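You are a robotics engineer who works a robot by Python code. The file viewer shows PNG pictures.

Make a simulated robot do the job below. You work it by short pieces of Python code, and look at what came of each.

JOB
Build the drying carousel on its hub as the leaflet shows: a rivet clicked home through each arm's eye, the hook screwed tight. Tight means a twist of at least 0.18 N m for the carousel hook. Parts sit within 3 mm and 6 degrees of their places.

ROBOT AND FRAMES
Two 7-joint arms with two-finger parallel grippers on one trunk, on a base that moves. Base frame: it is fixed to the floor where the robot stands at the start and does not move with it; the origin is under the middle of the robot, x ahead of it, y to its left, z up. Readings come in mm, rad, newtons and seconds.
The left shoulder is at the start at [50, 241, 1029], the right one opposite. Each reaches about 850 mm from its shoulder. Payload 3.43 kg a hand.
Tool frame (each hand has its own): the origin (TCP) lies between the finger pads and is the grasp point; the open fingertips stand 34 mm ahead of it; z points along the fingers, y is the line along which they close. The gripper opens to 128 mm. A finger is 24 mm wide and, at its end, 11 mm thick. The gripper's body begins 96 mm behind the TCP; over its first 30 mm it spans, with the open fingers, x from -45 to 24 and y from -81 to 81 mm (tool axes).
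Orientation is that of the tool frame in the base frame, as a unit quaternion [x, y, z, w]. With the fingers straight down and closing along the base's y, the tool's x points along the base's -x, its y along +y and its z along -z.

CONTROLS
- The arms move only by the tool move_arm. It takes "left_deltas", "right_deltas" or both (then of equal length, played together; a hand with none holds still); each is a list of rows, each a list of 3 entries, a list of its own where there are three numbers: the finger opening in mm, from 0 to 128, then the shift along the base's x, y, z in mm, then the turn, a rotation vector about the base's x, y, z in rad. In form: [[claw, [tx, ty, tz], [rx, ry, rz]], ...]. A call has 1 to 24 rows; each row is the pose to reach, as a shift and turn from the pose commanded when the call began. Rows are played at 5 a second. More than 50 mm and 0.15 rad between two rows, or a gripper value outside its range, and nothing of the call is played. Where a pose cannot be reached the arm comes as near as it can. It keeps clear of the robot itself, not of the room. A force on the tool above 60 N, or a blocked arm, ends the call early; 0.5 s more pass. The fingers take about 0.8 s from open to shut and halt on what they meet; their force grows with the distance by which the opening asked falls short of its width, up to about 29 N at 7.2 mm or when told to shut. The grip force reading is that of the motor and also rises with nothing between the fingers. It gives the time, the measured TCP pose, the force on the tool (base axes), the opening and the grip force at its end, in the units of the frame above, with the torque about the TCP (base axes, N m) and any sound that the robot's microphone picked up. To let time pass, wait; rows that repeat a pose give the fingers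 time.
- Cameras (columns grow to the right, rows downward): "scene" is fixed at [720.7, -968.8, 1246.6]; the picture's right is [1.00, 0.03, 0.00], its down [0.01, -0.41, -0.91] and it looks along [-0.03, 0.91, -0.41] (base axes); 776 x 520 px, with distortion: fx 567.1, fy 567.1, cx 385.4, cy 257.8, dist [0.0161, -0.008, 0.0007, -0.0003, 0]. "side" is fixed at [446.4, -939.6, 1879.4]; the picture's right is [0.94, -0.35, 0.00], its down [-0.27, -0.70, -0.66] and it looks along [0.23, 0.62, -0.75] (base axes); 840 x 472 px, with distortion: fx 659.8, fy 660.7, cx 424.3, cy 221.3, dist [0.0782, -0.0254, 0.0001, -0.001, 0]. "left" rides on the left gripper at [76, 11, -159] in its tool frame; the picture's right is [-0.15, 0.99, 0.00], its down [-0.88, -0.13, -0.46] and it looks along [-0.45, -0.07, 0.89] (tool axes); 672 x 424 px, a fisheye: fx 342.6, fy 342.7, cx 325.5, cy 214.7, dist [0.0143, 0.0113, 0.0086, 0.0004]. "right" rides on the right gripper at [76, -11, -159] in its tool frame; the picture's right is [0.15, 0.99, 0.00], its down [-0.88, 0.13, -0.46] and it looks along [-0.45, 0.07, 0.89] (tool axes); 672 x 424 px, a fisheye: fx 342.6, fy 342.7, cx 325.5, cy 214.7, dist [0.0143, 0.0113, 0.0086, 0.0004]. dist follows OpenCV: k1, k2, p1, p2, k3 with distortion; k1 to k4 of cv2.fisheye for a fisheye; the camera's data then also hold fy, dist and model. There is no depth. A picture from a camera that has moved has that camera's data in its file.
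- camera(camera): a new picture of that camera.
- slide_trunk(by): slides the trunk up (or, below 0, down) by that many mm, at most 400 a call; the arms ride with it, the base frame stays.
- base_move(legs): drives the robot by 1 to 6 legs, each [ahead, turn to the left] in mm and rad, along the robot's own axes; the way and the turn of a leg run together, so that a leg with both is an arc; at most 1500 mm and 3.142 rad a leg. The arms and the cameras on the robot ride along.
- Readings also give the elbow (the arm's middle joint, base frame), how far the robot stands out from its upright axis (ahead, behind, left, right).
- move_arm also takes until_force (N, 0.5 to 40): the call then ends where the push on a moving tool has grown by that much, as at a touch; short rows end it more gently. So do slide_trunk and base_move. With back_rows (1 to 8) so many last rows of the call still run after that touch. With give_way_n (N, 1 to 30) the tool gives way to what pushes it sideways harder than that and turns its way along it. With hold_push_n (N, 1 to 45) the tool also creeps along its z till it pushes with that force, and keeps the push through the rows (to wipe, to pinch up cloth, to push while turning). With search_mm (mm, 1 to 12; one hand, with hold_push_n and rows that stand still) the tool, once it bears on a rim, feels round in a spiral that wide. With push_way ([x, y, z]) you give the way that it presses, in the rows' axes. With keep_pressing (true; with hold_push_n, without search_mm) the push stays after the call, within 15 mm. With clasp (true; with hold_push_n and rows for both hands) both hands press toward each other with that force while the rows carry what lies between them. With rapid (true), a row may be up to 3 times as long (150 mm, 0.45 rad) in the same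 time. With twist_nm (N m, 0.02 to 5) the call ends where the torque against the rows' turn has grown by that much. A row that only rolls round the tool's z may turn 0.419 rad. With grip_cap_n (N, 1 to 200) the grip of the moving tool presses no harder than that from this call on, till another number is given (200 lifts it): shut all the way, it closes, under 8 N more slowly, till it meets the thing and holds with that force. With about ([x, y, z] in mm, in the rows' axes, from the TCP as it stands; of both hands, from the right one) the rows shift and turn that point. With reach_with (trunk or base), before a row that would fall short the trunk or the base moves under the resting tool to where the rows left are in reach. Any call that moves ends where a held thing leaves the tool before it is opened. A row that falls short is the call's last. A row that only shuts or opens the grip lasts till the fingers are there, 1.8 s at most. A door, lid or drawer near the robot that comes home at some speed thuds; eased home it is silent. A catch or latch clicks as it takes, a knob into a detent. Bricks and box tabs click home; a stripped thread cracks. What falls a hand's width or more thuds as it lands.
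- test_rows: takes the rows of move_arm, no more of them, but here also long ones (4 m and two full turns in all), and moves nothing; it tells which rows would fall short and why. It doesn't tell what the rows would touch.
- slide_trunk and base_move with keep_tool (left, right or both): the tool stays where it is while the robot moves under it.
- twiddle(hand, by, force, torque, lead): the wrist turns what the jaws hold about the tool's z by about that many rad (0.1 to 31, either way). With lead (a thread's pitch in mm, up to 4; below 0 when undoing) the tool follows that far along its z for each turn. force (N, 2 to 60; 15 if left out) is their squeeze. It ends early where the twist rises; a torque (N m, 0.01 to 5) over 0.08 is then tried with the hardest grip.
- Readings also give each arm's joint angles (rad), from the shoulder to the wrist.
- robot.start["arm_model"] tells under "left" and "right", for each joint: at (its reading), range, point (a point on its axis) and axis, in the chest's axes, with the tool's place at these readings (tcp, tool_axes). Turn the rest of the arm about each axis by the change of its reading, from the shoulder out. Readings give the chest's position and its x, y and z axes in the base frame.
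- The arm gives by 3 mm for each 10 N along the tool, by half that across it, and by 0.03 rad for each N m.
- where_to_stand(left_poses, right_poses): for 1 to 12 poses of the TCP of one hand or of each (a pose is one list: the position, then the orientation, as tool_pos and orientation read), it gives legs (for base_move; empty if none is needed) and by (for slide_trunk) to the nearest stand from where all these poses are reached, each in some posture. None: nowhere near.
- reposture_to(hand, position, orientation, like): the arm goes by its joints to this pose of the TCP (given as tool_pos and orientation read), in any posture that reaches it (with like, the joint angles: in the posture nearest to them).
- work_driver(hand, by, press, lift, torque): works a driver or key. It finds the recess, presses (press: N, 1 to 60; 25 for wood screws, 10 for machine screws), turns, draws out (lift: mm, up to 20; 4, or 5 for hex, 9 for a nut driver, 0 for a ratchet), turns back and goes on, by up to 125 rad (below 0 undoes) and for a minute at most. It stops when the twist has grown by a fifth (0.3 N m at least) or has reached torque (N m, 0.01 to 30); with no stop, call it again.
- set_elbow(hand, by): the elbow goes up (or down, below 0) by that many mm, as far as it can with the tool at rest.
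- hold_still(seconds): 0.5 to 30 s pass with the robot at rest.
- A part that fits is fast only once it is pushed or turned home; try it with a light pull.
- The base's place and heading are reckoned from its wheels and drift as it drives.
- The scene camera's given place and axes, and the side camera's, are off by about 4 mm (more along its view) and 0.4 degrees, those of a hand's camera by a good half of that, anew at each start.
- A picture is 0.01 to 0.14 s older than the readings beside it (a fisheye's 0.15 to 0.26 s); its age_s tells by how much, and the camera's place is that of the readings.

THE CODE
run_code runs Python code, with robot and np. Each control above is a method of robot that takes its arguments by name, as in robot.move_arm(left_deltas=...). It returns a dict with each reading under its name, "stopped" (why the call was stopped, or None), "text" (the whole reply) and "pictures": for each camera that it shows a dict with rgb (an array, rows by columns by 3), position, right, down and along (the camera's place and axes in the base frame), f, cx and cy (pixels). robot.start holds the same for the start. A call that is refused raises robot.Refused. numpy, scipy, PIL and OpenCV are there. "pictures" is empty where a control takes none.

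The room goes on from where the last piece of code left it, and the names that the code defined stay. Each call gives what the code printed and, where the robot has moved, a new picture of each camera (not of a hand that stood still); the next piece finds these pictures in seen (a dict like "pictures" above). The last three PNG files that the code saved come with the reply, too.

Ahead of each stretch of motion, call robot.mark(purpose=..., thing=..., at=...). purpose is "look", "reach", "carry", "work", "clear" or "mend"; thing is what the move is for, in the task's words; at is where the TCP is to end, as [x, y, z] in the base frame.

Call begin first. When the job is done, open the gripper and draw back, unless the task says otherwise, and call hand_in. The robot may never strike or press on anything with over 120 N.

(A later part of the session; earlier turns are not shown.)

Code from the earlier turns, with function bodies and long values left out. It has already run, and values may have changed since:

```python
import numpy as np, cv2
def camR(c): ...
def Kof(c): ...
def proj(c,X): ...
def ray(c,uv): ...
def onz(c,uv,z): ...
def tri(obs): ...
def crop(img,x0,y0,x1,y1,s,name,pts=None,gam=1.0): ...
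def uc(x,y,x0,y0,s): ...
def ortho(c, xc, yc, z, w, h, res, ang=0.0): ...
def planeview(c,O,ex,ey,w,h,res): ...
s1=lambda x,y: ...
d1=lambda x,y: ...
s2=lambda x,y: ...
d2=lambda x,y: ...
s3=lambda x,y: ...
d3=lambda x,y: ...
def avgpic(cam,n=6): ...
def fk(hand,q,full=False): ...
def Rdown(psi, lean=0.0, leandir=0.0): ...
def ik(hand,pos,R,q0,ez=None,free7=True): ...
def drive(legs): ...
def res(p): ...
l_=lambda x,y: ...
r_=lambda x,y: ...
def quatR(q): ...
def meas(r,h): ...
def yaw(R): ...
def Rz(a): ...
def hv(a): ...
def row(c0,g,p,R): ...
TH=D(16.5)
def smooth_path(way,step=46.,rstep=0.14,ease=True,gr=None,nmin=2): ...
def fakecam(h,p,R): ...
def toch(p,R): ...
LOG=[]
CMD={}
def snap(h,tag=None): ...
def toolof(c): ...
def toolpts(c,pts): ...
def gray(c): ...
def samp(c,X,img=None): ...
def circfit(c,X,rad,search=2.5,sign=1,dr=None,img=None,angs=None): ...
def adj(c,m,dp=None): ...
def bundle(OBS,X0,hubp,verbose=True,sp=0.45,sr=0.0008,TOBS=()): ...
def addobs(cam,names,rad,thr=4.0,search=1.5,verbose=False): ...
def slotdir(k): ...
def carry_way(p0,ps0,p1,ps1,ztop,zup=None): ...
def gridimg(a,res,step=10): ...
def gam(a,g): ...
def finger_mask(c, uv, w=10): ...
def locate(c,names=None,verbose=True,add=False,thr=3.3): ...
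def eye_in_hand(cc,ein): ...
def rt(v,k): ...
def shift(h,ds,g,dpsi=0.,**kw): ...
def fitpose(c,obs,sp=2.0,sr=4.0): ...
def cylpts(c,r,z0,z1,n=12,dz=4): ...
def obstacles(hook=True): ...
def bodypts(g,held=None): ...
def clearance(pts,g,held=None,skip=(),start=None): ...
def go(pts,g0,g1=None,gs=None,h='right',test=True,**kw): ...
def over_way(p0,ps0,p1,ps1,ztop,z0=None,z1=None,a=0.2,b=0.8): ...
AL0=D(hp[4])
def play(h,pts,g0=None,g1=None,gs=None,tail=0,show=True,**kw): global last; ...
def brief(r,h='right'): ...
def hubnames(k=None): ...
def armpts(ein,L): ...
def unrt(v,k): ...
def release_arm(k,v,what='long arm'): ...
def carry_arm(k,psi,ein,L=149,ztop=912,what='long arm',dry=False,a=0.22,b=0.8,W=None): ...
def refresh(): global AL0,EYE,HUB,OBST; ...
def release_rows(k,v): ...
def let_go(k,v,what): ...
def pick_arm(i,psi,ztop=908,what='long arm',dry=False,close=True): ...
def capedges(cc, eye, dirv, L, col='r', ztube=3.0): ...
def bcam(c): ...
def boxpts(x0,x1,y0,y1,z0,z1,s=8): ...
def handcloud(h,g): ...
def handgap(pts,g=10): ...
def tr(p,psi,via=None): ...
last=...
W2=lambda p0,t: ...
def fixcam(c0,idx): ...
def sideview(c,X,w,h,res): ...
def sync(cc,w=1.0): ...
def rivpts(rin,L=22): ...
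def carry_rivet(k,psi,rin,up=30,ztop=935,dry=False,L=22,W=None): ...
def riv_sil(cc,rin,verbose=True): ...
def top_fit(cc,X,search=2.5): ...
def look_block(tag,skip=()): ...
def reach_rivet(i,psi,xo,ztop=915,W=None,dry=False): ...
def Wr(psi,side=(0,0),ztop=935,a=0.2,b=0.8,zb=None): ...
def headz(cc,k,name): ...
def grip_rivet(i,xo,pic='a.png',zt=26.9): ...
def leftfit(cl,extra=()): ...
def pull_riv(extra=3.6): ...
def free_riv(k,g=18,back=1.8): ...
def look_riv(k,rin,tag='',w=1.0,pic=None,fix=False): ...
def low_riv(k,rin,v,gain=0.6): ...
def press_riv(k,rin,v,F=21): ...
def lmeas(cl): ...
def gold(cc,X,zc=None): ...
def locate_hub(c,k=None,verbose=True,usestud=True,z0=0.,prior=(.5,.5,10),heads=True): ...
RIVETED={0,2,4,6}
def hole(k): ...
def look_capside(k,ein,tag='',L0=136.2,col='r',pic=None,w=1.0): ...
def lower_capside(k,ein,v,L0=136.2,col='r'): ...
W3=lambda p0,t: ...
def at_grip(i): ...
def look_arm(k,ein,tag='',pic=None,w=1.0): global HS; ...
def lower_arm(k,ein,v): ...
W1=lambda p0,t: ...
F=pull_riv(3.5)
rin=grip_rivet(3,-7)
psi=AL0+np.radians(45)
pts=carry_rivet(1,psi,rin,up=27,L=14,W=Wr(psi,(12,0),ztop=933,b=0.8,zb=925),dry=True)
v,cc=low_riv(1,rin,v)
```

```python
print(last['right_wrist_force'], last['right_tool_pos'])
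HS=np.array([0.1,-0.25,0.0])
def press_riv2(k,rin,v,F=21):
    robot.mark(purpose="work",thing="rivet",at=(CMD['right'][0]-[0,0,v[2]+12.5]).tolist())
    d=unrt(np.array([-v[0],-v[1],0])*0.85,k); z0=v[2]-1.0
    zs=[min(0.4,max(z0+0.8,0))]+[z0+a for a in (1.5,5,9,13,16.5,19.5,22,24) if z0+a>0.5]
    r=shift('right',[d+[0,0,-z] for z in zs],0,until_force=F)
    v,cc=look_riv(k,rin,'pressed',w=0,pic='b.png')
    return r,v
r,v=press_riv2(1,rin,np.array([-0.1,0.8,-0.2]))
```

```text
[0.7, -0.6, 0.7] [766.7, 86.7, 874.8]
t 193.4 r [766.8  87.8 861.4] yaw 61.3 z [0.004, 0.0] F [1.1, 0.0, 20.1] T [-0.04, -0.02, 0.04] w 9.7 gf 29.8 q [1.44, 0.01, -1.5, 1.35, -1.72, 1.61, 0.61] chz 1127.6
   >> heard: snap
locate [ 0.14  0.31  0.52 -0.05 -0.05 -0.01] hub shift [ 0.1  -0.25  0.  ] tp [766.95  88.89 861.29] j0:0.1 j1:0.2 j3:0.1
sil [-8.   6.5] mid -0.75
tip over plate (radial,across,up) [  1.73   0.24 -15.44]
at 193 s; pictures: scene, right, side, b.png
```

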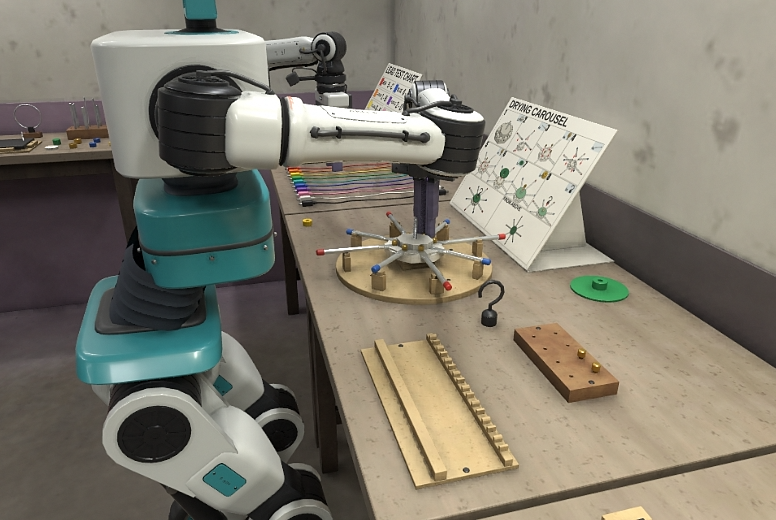

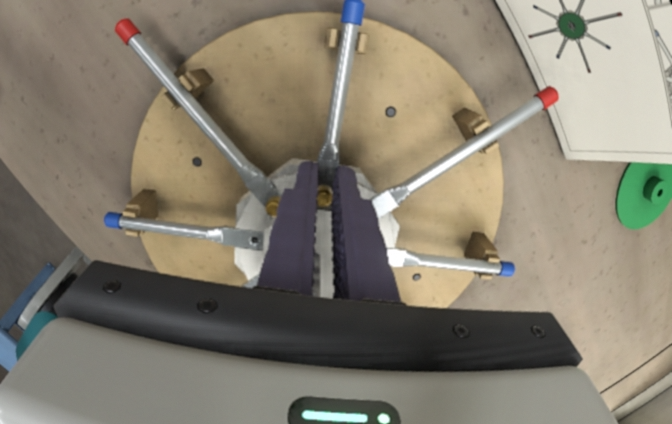

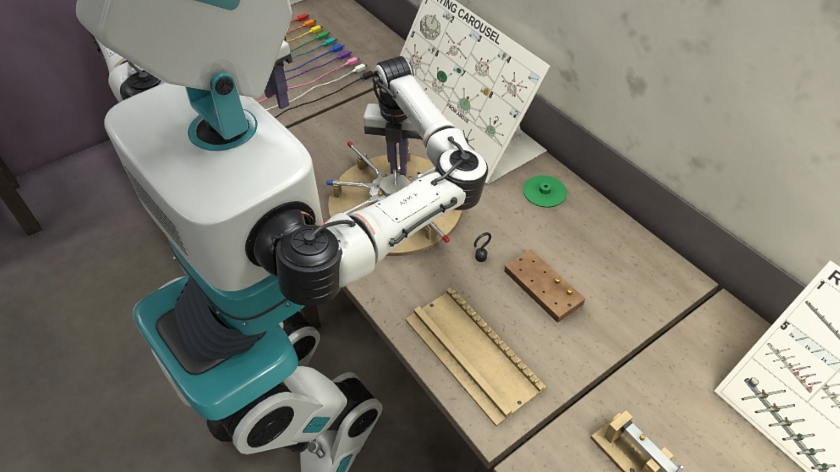

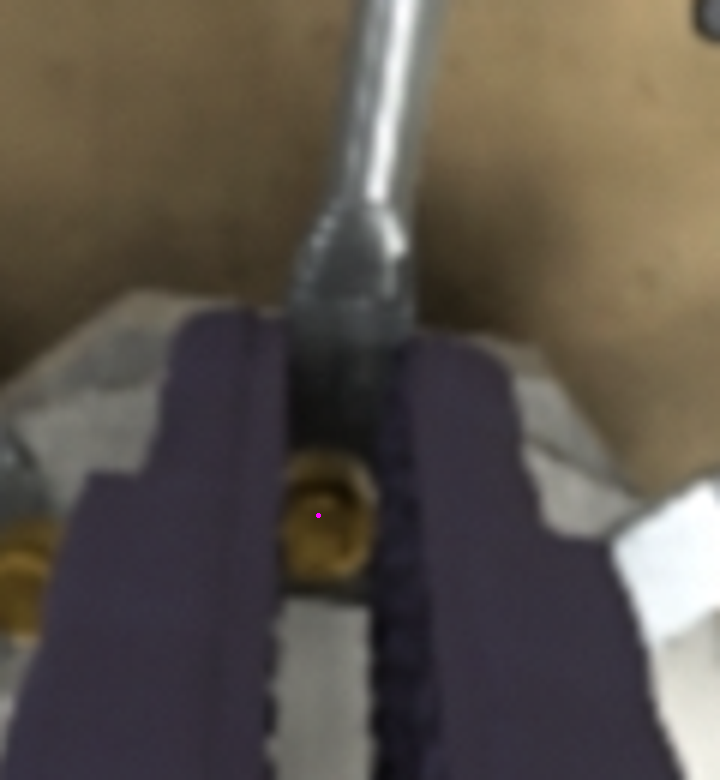

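```python
F=pull_riv(2.8)
v,cc=look_riv(1,rin,'pull',w=0)
print(F)
if F<-1.0 and v[2]<-9:
    free_riv(1,g=17); RIVETED.add(1)
    c=LOG[-1]; cc=locate_hub(c,1)
    crop(c['rgb'],220,110,440,310,4,'a.png',None,gam=1.2)
    for k in (3,7):
        E=cc['pt']('h%d'%k)+[0,0,3.2]
        C,uv,s=circfit(cc,E,3.1,search=3); print(k,'eye-hole',rt(C-E,k),s)
```

```text
t 194.4 r [766.8  86.8 865.5] yaw 61.5 z [0.001, -0.002] F [0.0, 0.9, -2.1] T [0.07, -0.03, 0.0] w 9.7 gf 29.2 q [1.44, 0.02, -1.49, 1.36, -1.71, 1.62, 0.62] chz 1127.3
locate [ 0.74 -0.56 -0.79 -0.09 -0.05  0.56] hub shift [ 0.1  -0.25  0.  ] tp [765.82  87.32 863.89] j0:0.1 j1:0.2 j3:0.1
sil [-7.6   6.65] mid -0.47
tip over plate (radial,across,up) [ -0.4    0.48 -12.8 ]
-2.1
t 196.1 r [765.5  87.3 890.3] yaw 61.5 z [0.0, 0.0] F [0.2, 0.5, -0.3] T [-0.01, -0.04, 0.0] w 16.9 gf 0.1 q [1.48, 0.01, -1.46, 1.36, -1.68, 1.66, 0.62] chz 1127.4
locate [-0.36  0.23  0.34  0.06  0.05 -0.34] hub shift [ 0.1   0.28 -3.38] tp [766.28  88.37 890.26] j0:0.0 j1:0.2 j3:0.2 g5:0.8
3 eye-hole [ 1.18 -2.14  0.  ] 1.8654755612334857
7 eye-hole [1.54 4.46 0.  ] 0.20371224074276753
at 196 s; pictures: scene, right, side, a.png
```

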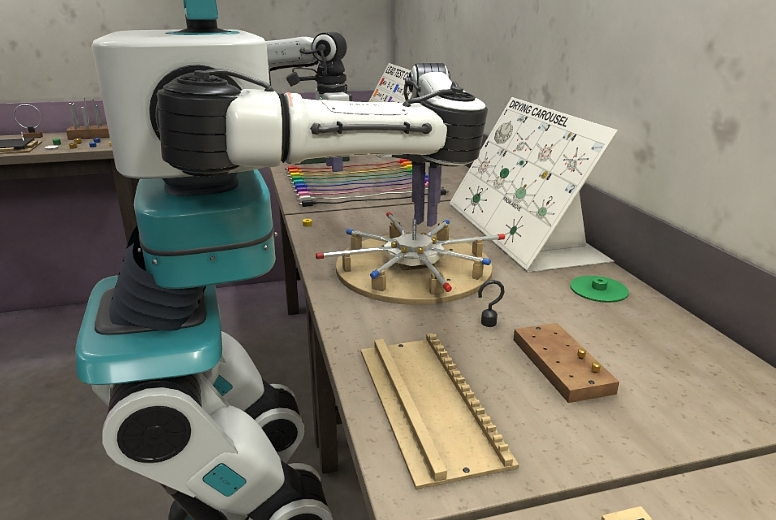

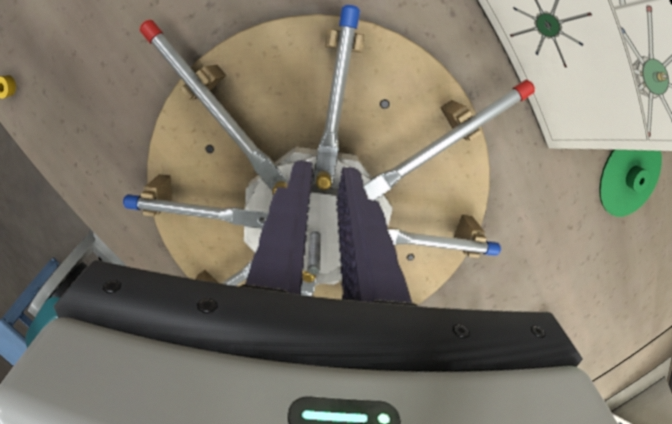

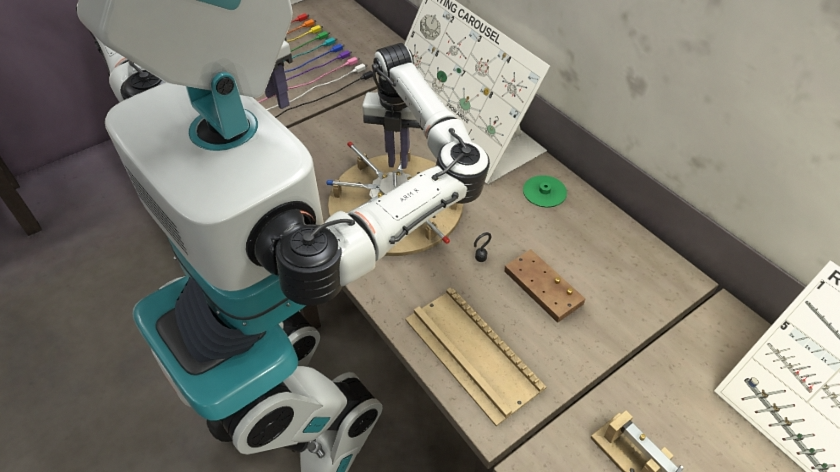

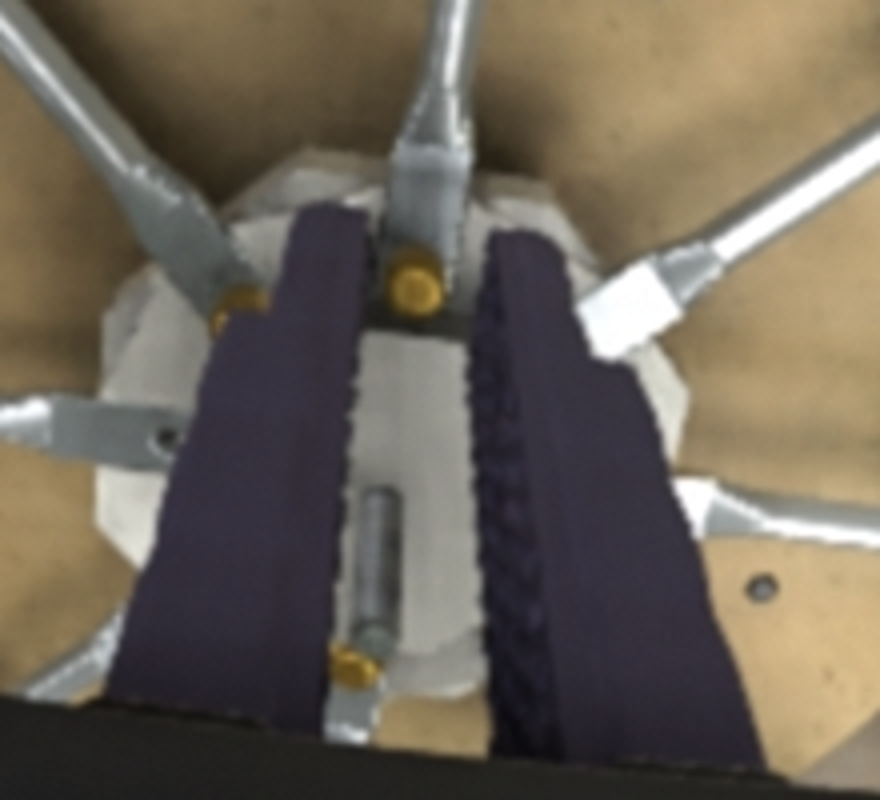

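```python
pts=reach_rivet(6,TH+np.pi/2,7.3,ztop=920,dry=True)
for t,p,q in pts: print(p.round(0),round(np.degrees(q),1))
```

```text
13 {'stud': (14, 1), 'boss': (20, 0), 'hubrim': (32, 0), 'hook': (24, 6), 'block': (8, 12)}
[776.  70. 903.] 63.3
[795.  35. 920.] 67.1
[816.  -4. 920.] 71.8
[836. -42. 920.] 77.2
[857. -80. 920.] 82.9
[ 878. -119.  920.] 88.6
[ 899. -157.  920.] 94.0
[ 920. -195.  920.] 98.6
[ 940. -234.  919.] 102.2
[ 960. -270.  904.] 104.7
[ 975. -297.  875.] 106.5
[ 975. -298.  857.] 106.5
[ 975. -298.  856.] 106.5
at 196 s; pictures: none, as the robot has not moved
```

```python
r=reach_rivet(6,TH+np.pi/2,7.3,ztop=922)
rin=grip_rivet(6,7.3)
print(rin)
psi=AL0+np.radians(135)
pts=carry_rivet(7,psi,rin,up=27,L=14,W=Wr(psi,(0,0),ztop=933,b=0.8,zb=922),dry=True)
for t,p,q in pts: print(p.round(0),round(np.degrees(q),1))
```

```text
13 {'stud': (14, 1), 'boss': (20, 0), 'hubrim': (32, 0), 'hook': (26, 6), 'block': (8, 12)}
t 199.0 r [ 976.2 -300.   853.8] yaw 106.4 z [0.0, 0.0] F [0.5, 0.1, -0.3] T [0.03, 0.02, 0.03] w 19.9 gf 0.1 q [1.37, 1.0, -1.39, 1.47, -1.68, 1.57, -1.03] chz 1127.4
locate dp [ 0.52 -0.25  0.68  0.    0.04  0.45] tp [ 975.98 -298.48  856.19] yaw 106.16 rscr0:0.2 rt6:0.2 rt7:0.3
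down [ -0.43   0.31 -17.9 ]
t 200.8 r [ 975.7 -297.9  835.9] yaw 106.4 z [-0.001, -0.002] F [-1.9, 0.0, 0.2] T [0.0, 0.04, 0.01] w 9.8 gf 29.2 q [1.36, 0.99, -1.44, 1.46, -1.68, 1.52, -1.03] chz 1127.7
locate dp [ 0.22  0.52  1.01  0.03 -0.03 -0.38] tp [ 975.59 -298.16  836.7 ] yaw 106.25 rscr0:0.1 rt7:0.4
by map [ 7.91 -0.45 26.11] by top [ 7.92  0.13 26.11] 6.9
[ 7.92  0.   26.11]
14 {'stud': (32, 10), 'boss': (6, 10), 'hubrim': (11, 10), 'hook': (21, 4), 'block': (30, 0)}
[ 975. -298.  845.] 106.5
[ 975. -298.  863.] 106.5
[ 975. -297.  887.] 106.6
[ 960. -273.  918.] 110.0
[ 940. -238.  933.] 114.9
[ 918. -201.  933.] 120.8
[ 896. -163.  931.] 127.3
[ 874. -126.  929.] 133.8
[852. -89. 927.] 139.9
[830. -52. 923.] 144.9
[808. -15. 919.] 148.5
[788.  21. 907.] 151.4
[786.  23. 889.] 151.5
[786.  23. 888.] 151.5
at 201 s; pictures: scene, right, side, a.png
```

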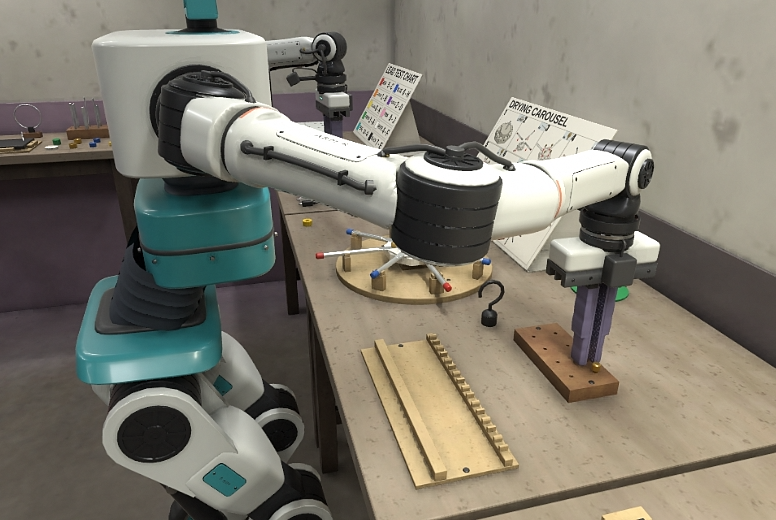

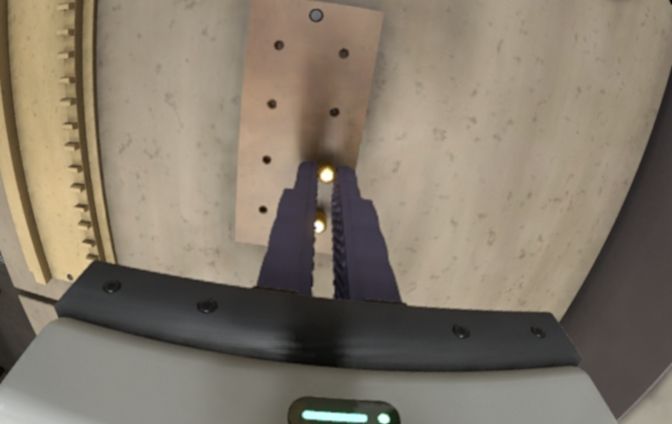

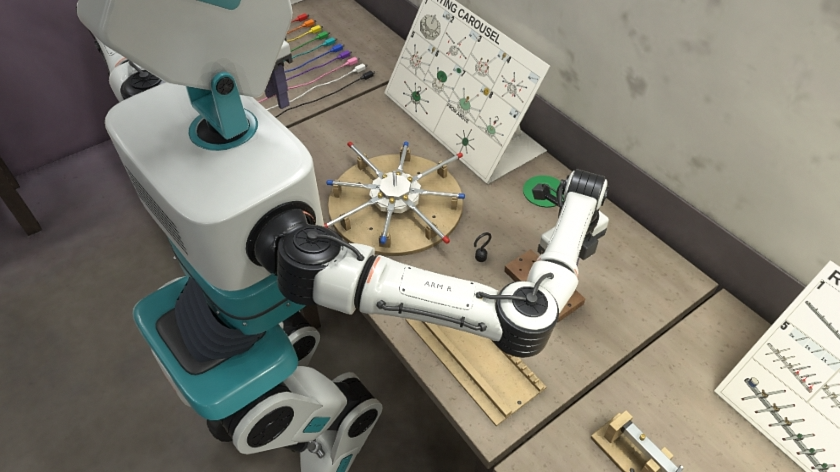

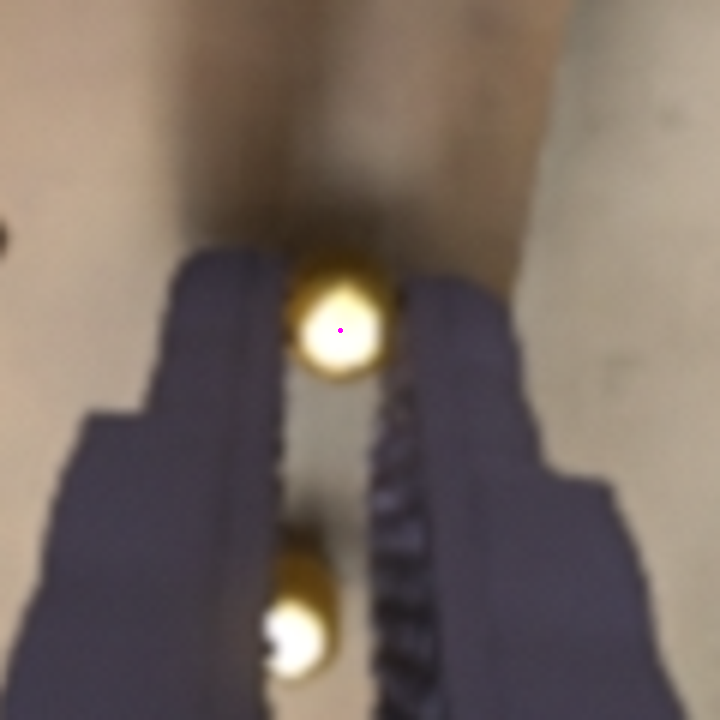

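```python
r=carry_rivet(7,psi,rin,up=27,L=14,W=Wr(psi,(0,0),ztop=931,b=0.8,zb=922))
v,cc=look_riv(7,rin,'hover',w=0.6,fix=True); print(rin)
crop(LOG[-1]['rgb'],230,10,440,210,4,'b.png',None,gam=1.2)
for k in (3,7):
    E=cc['pt']('h%d'%k)+[0,0,3.2]
    C,uv,s=circfit(cc,E,3.1,search=3); print(k,'eye-hole',rt(C-E,k),s)
```

```text
14 {'stud': (32, 10), 'boss': (6, 10), 'hubrim': (11, 10), 'hook': (20, 4), 'block': (30, 0)}
t 204.0 r [786.4  23.4 888.4] yaw 151.2 z [0.0, 0.002] F [0.3, -0.6, 0.8] T [0.01, -0.02, -0.01] w 9.8 gf 29.3 q [1.48, 0.23, -1.46, 1.57, -1.66, 1.65, -0.95] chz 1128.4
locate [0.26 1.51 1.16 0.69 0.56 1.  ] hub shift [ 0.29  0.19 -2.72] tp [785.93  25.17 889.98] j0:0.1 j1:0.2 j2:0.2 stud:1.0 g0:0.5 g1:0.3 g2:0.7 g4:0.5 g5:0.9 g6:0.1
sil [-6.05  6.55] mid 0.25
tip over plate (radial,across,up) [-1.78  1.73 13.95]
[ 8.17  0.   26.11]
3 eye-hole [-0.15 -0.15  0.  ] 7.257265467861021
7 eye-hole [-0.41 -0.66  0.  ] 3.7905111980864916
at 204 s; pictures: scene, right, side, b.png
```

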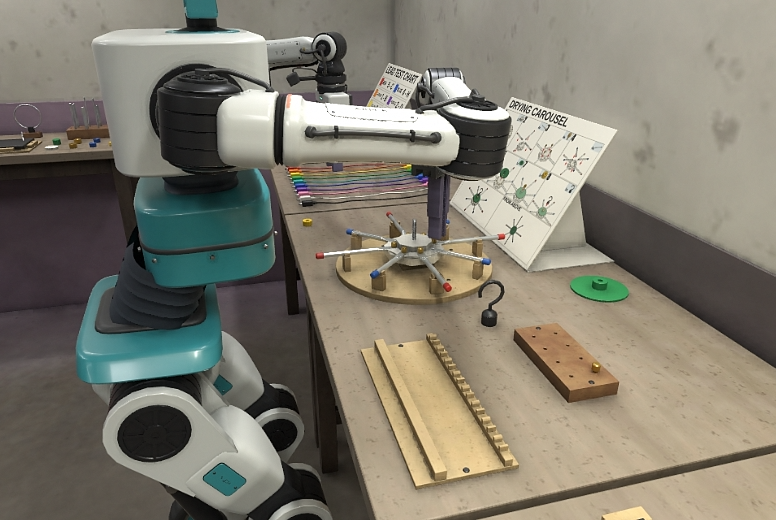

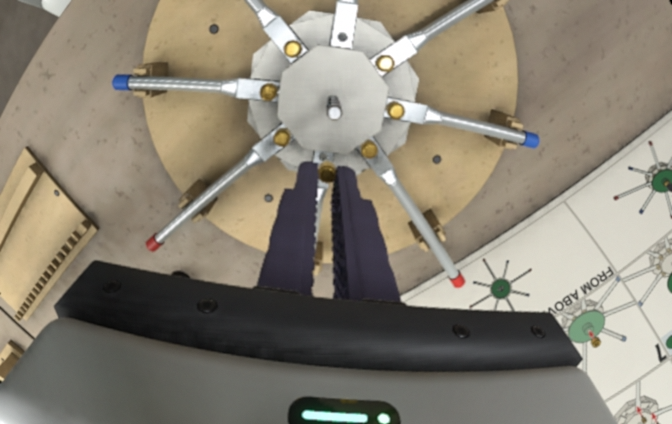

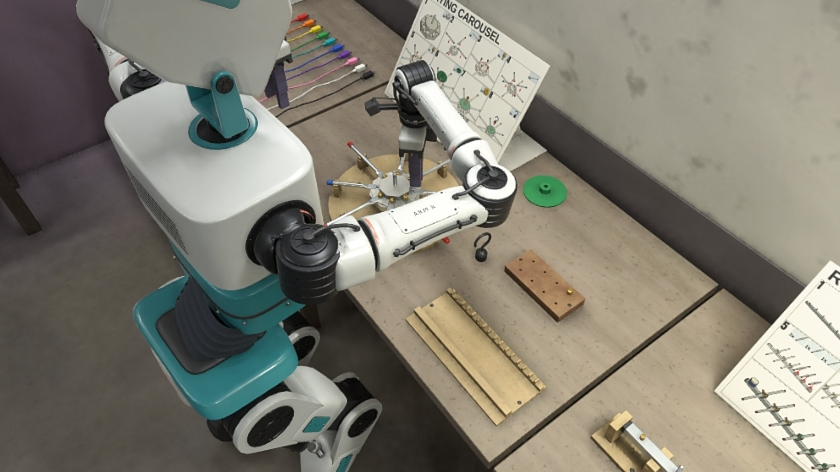

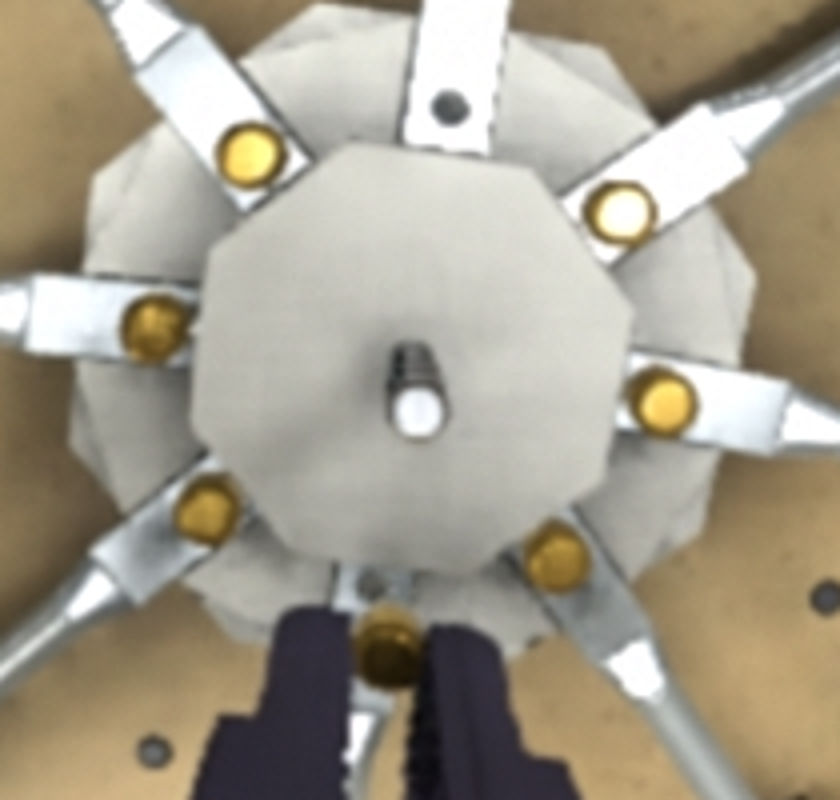

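```python
v,cc=low_riv(7,rin,v)
if np.hypot(v[0],v[1])<1.5: r,v=press_riv2(7,rin,v)
```

```text
locate [ 1.18  0.56  1.31  0.27  0.54 -0.09] hub shift [ 0.35  0.09 -1.98] tp [786.07  21.93 878.73] j0:0.2 j1:0.1 j2:0.2 stud:0.9 g0:0.7 g1:0.3 g2:0.5 g4:0.5 g5:0.7 g6:0.3
sil [-6.45  6.3 ] mid -0.07
tip over plate (radial,across,up) [-0.34 -1.    2.72]
t 207.1 r [788.1  21.3 861.5] yaw 151.3 z [0.005, 0.005] F [2.1, -1.9, 19.0] T [-0.09, 0.02, 0.05] w 9.8 gf 29.1 q [1.43, 0.24, -1.5, 1.57, -1.71, 1.61, -0.96] chz 1128.8
locate [-0.74 -1.   -0.61  0.01 -1.34  0.43] hub shift [ 1.78 -0.59  9.81] tp [787.05  22.76 861.77] j0:0.1 j1:0.1 j2:0.1 stud:2.9 g0:1.3 g1:0.3 g2:0.1 g4:0.7 g5:0.3 g6:0.7
sil [-6.85  5.05] mid -0.90
tip over plate (radial,across,up) [ -1.04  -0.18 -14.31]
at 207 s; pictures: scene, right, side, a.png, b.png
```

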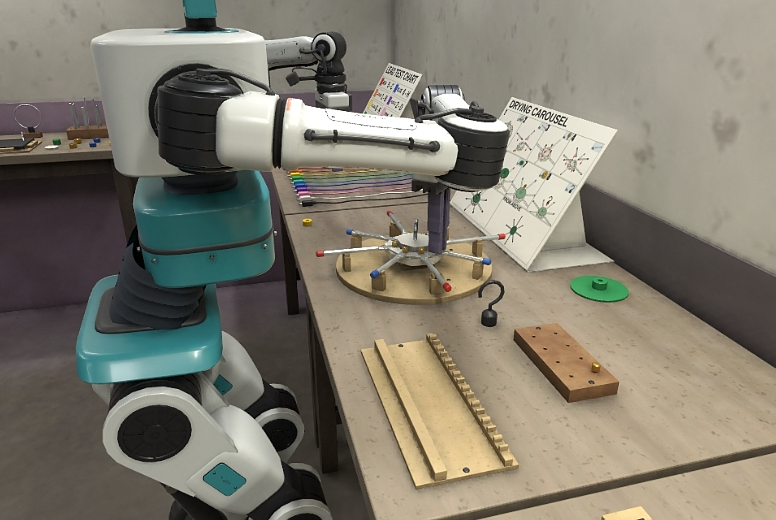

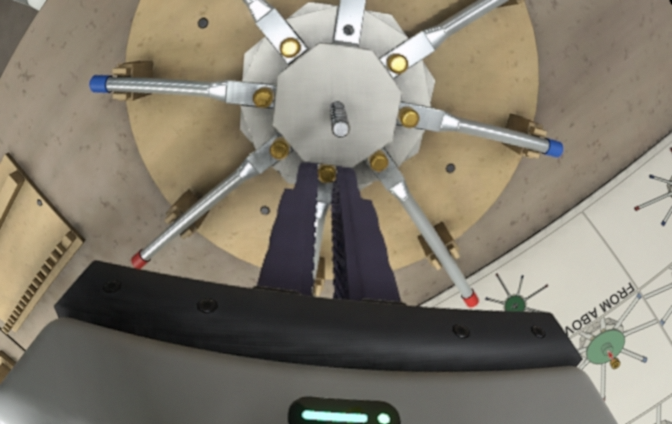

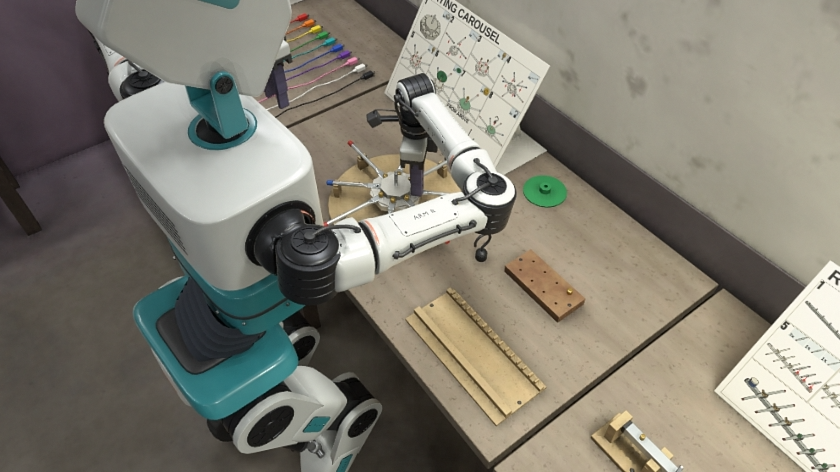

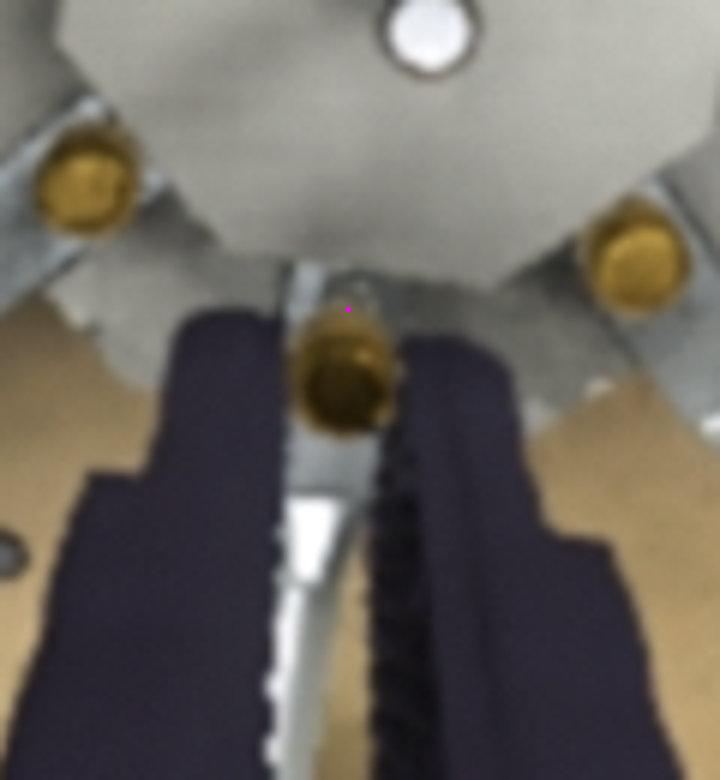

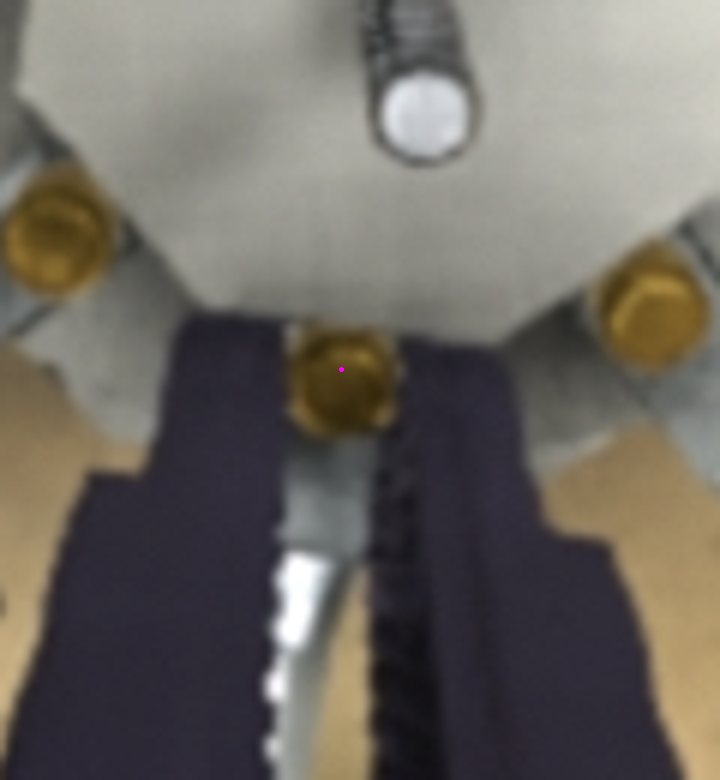

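```python
print(CMD['right'][0], last['text'][-400:])
p=CMD['right'][0].copy(); zt=866.6-p[2]
robot.mark(purpose="mend",thing="rivet",at=[p[0],p[1],866.6])
r=shift('right',[[0,0,zt*0.45],[0,0,zt*0.65],[0,0,zt*0.72],[0,0,zt],[0,0,zt]],[0,0,15,15,0])
v,cc=look_riv(7,rin,'regrip',w=0,pic='a.png')
```

```text
[786.74  22.54 853.01] 6, -1.499, 1.569, -1.71, 1.607, -0.955]
right_elbow: [802.7, -279.0, 1088.1]
right joints allow a turn about the tool's z of: [4.014, -1.92]
trunk travel left (down, up): [-300.0, 101.0]
robot x, y, heading: [366.7, -130.3, 0.355]
stands out: [510.0, 280.0, 610.0, 350.0]
chest position: [368.4, -128.4, 1128.8]
chest axes: [[0.9364, 0.351, 0.0013], [-0.351, 0.9364, 0.0002], [-0.0012, -0.0007, 1.0]]
t 208.4 r [787.5  22.2 863.8] yaw 151.2 z [0.0, 0.0] F [0.4, 0.9, -3.1] T [0.03, -0.06, -0.02] w 9.8 gf 29.1 q [1.44, 0.23, -1.5, 1.57, -1.7, 1.61, -0.95] chz 1128.9
locate [ 1.13 -0.57 -0.17  1.43  0.5   0.25] hub shift [-0.14  0.62 -1.06] tp [786.77  22.78 864.36] j0:0.1 j1:0.1 j2:0.0 stud:4.2 g0:0.7 g1:0.5 g2:0.5 g4:0.7 g5:0.6 g6:0.7
sil [-6.45  6.2 ] mid -0.12
tip over plate (radial,across,up) [  0.75  -0.33 -11.69]
at 208 s; pictures: scene, right, side, a.png
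```

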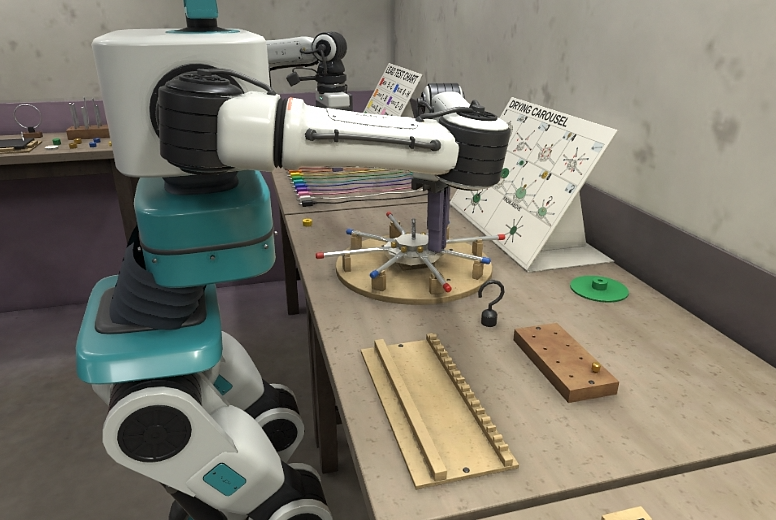

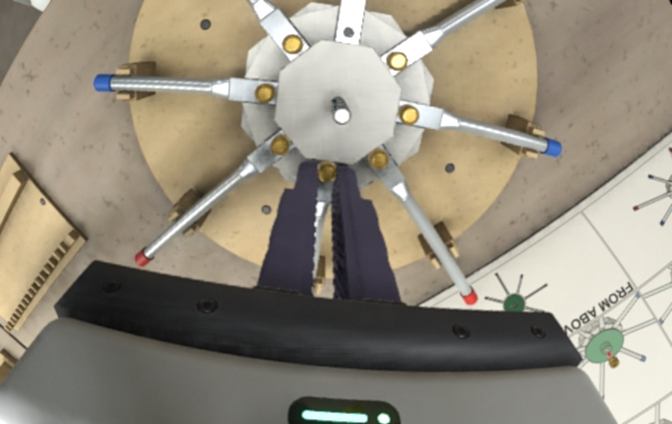

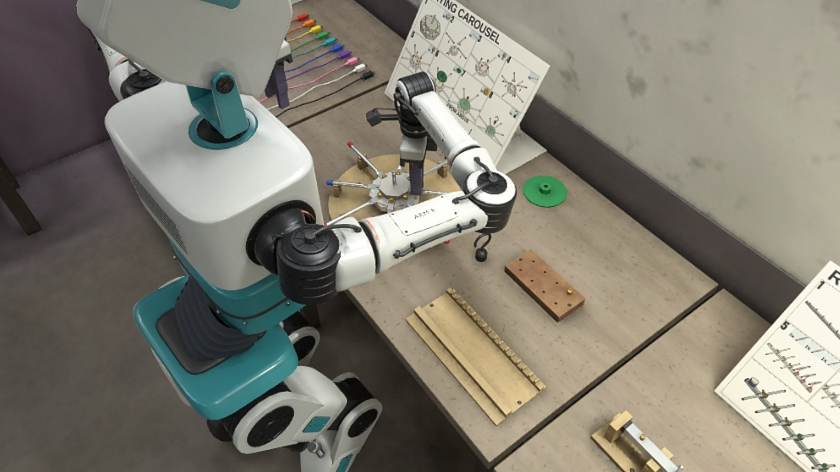

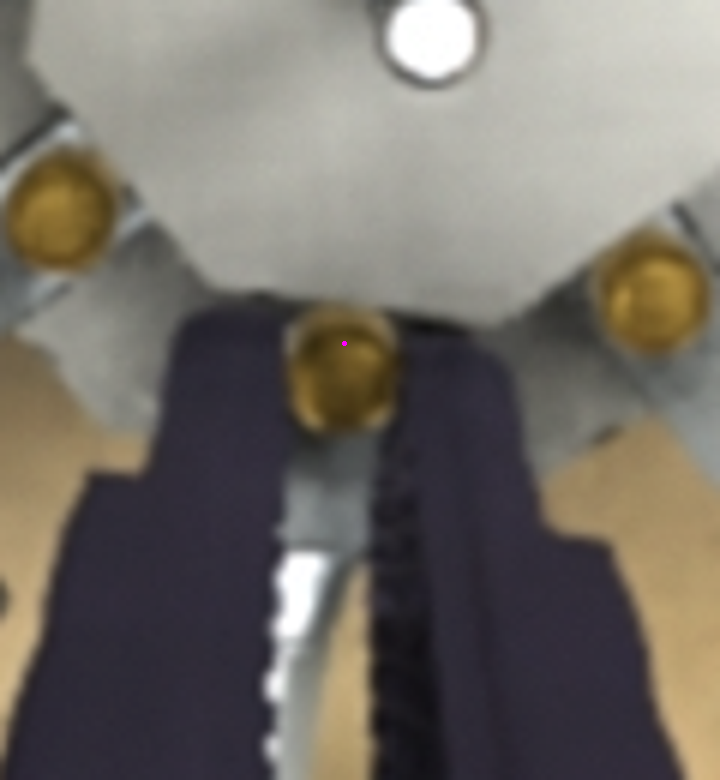

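```python
robot.mark(purpose="work",thing="rivet",at=[787,22.5,862])
r=shift('right',[[0,0,-z] for z in (3,6,8.5,11,13,14.5)],0,until_force=24)
v,cc=look_riv(7,rin,'pressed',w=0,pic='b.png')
```

```text
t 209.8 r [788.3  21.9 861.9] yaw 151.3 z [0.002, 0.008] F [1.7, -2.1, 21.4] T [-0.13, 0.09, 0.03] w 9.8 gf 29.0 q [1.43, 0.24, -1.5, 1.57, -1.71, 1.6, -0.96] chz 1128.3
locate [-0.23  0.66 -0.3  -0.01 -1.41 -0.55] hub shift [ 1.46 -0.45 12.07] tp [787.44  22.59 862.  ] j0:0.2 j1:0.1 j2:0.1 stud:0.9 g0:1.3 g1:0.4 g2:0.0 g4:0.5 g5:0.5 g6:0.6
sil [-6.35  5.35] mid -0.50
tip over plate (radial,across,up) [ -0.39  -0.14 -14.06]
at 210 s; pictures: scene, side, b.png
```

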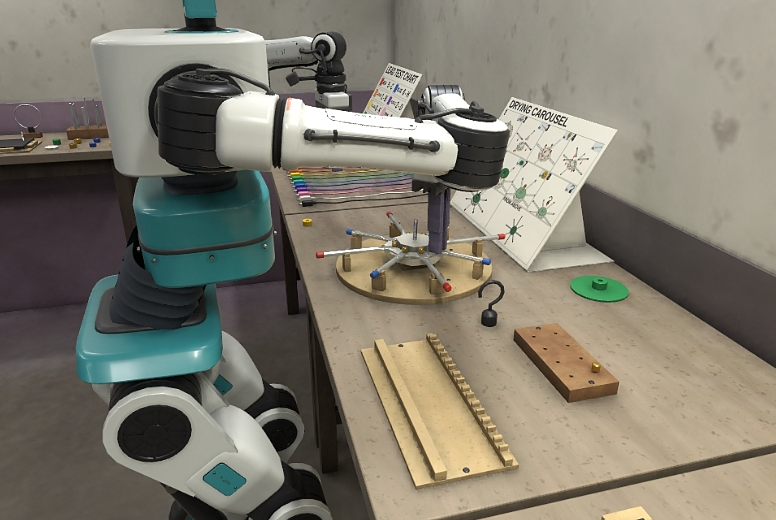

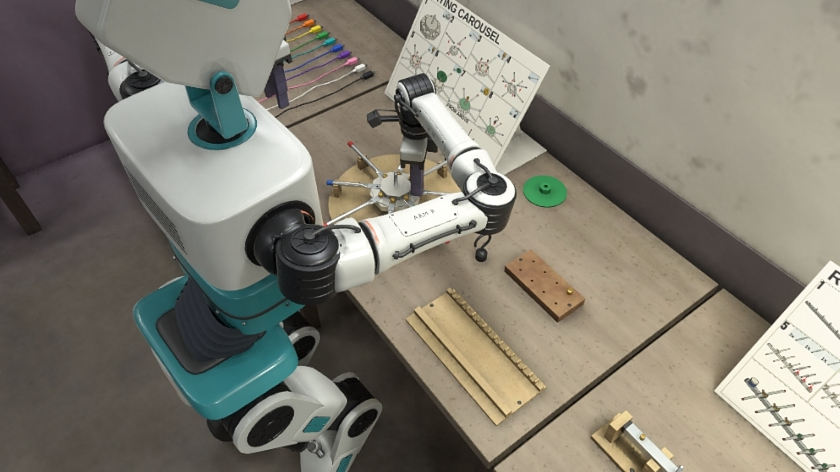

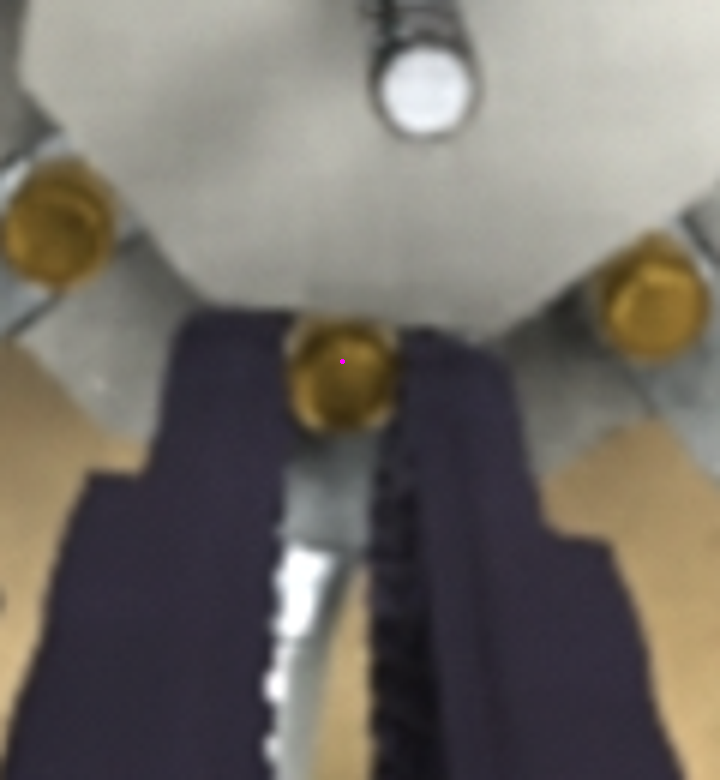

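```python
print([l for l in last['text'].split('\n') if 'heard' in l or 'sound' in l])
p=CMD['right'][0].copy(); z1=862.3-p[2]; zt=867.3-p[2]
robot.mark(purpose="mend",thing="rivet",at=[p[0],p[1],867.3])
r=shift('right',[[0,0,z1*0.6],[0,0,z1],[0,0,z1],[0,0,zt],[0,0,zt]],[0,0,16,16,16])
c=snap('right','riv7 open'); cc=locate_hub(c,7)
H7=cc['pt']('h7')
crop(c['rgb'],270,110,390,240,6,'a.png',np.array([proj(cc,H7+[0,0,15.1]),proj(cc,H7+[0,0,18.1])]).reshape(-1,2),gam=1.4)
cl=snap('left','watch7')
crop(cl['rgb'],0,0,672,424,2,'b.png',None)
```

```text
[]
t 211.3 r [788.6  21.6 866. ] yaw 151.3 z [0.005, -0.003] F [-0.1, -0.4, -0.4] T [0.02, 0.0, 0.0] w 15.5 gf 0.1 q [1.44, 0.23, -1.5, 1.57, -1.7, 1.62, -0.95] chz 1127.6
locate [-0.04  0.37 -2.69  0.42  0.54  0.38] hub shift [ 0.67  0.06 -8.53] tp [786.78  21.48 863.56] j0:0.3 j2:0.4 stud:1.2 g0:0.9 g1:0.6 g2:0.6 g4:0.8 g5:0.8 g6:0.2
at 211 s; pictures: scene, right, side, a.png, b.png
```

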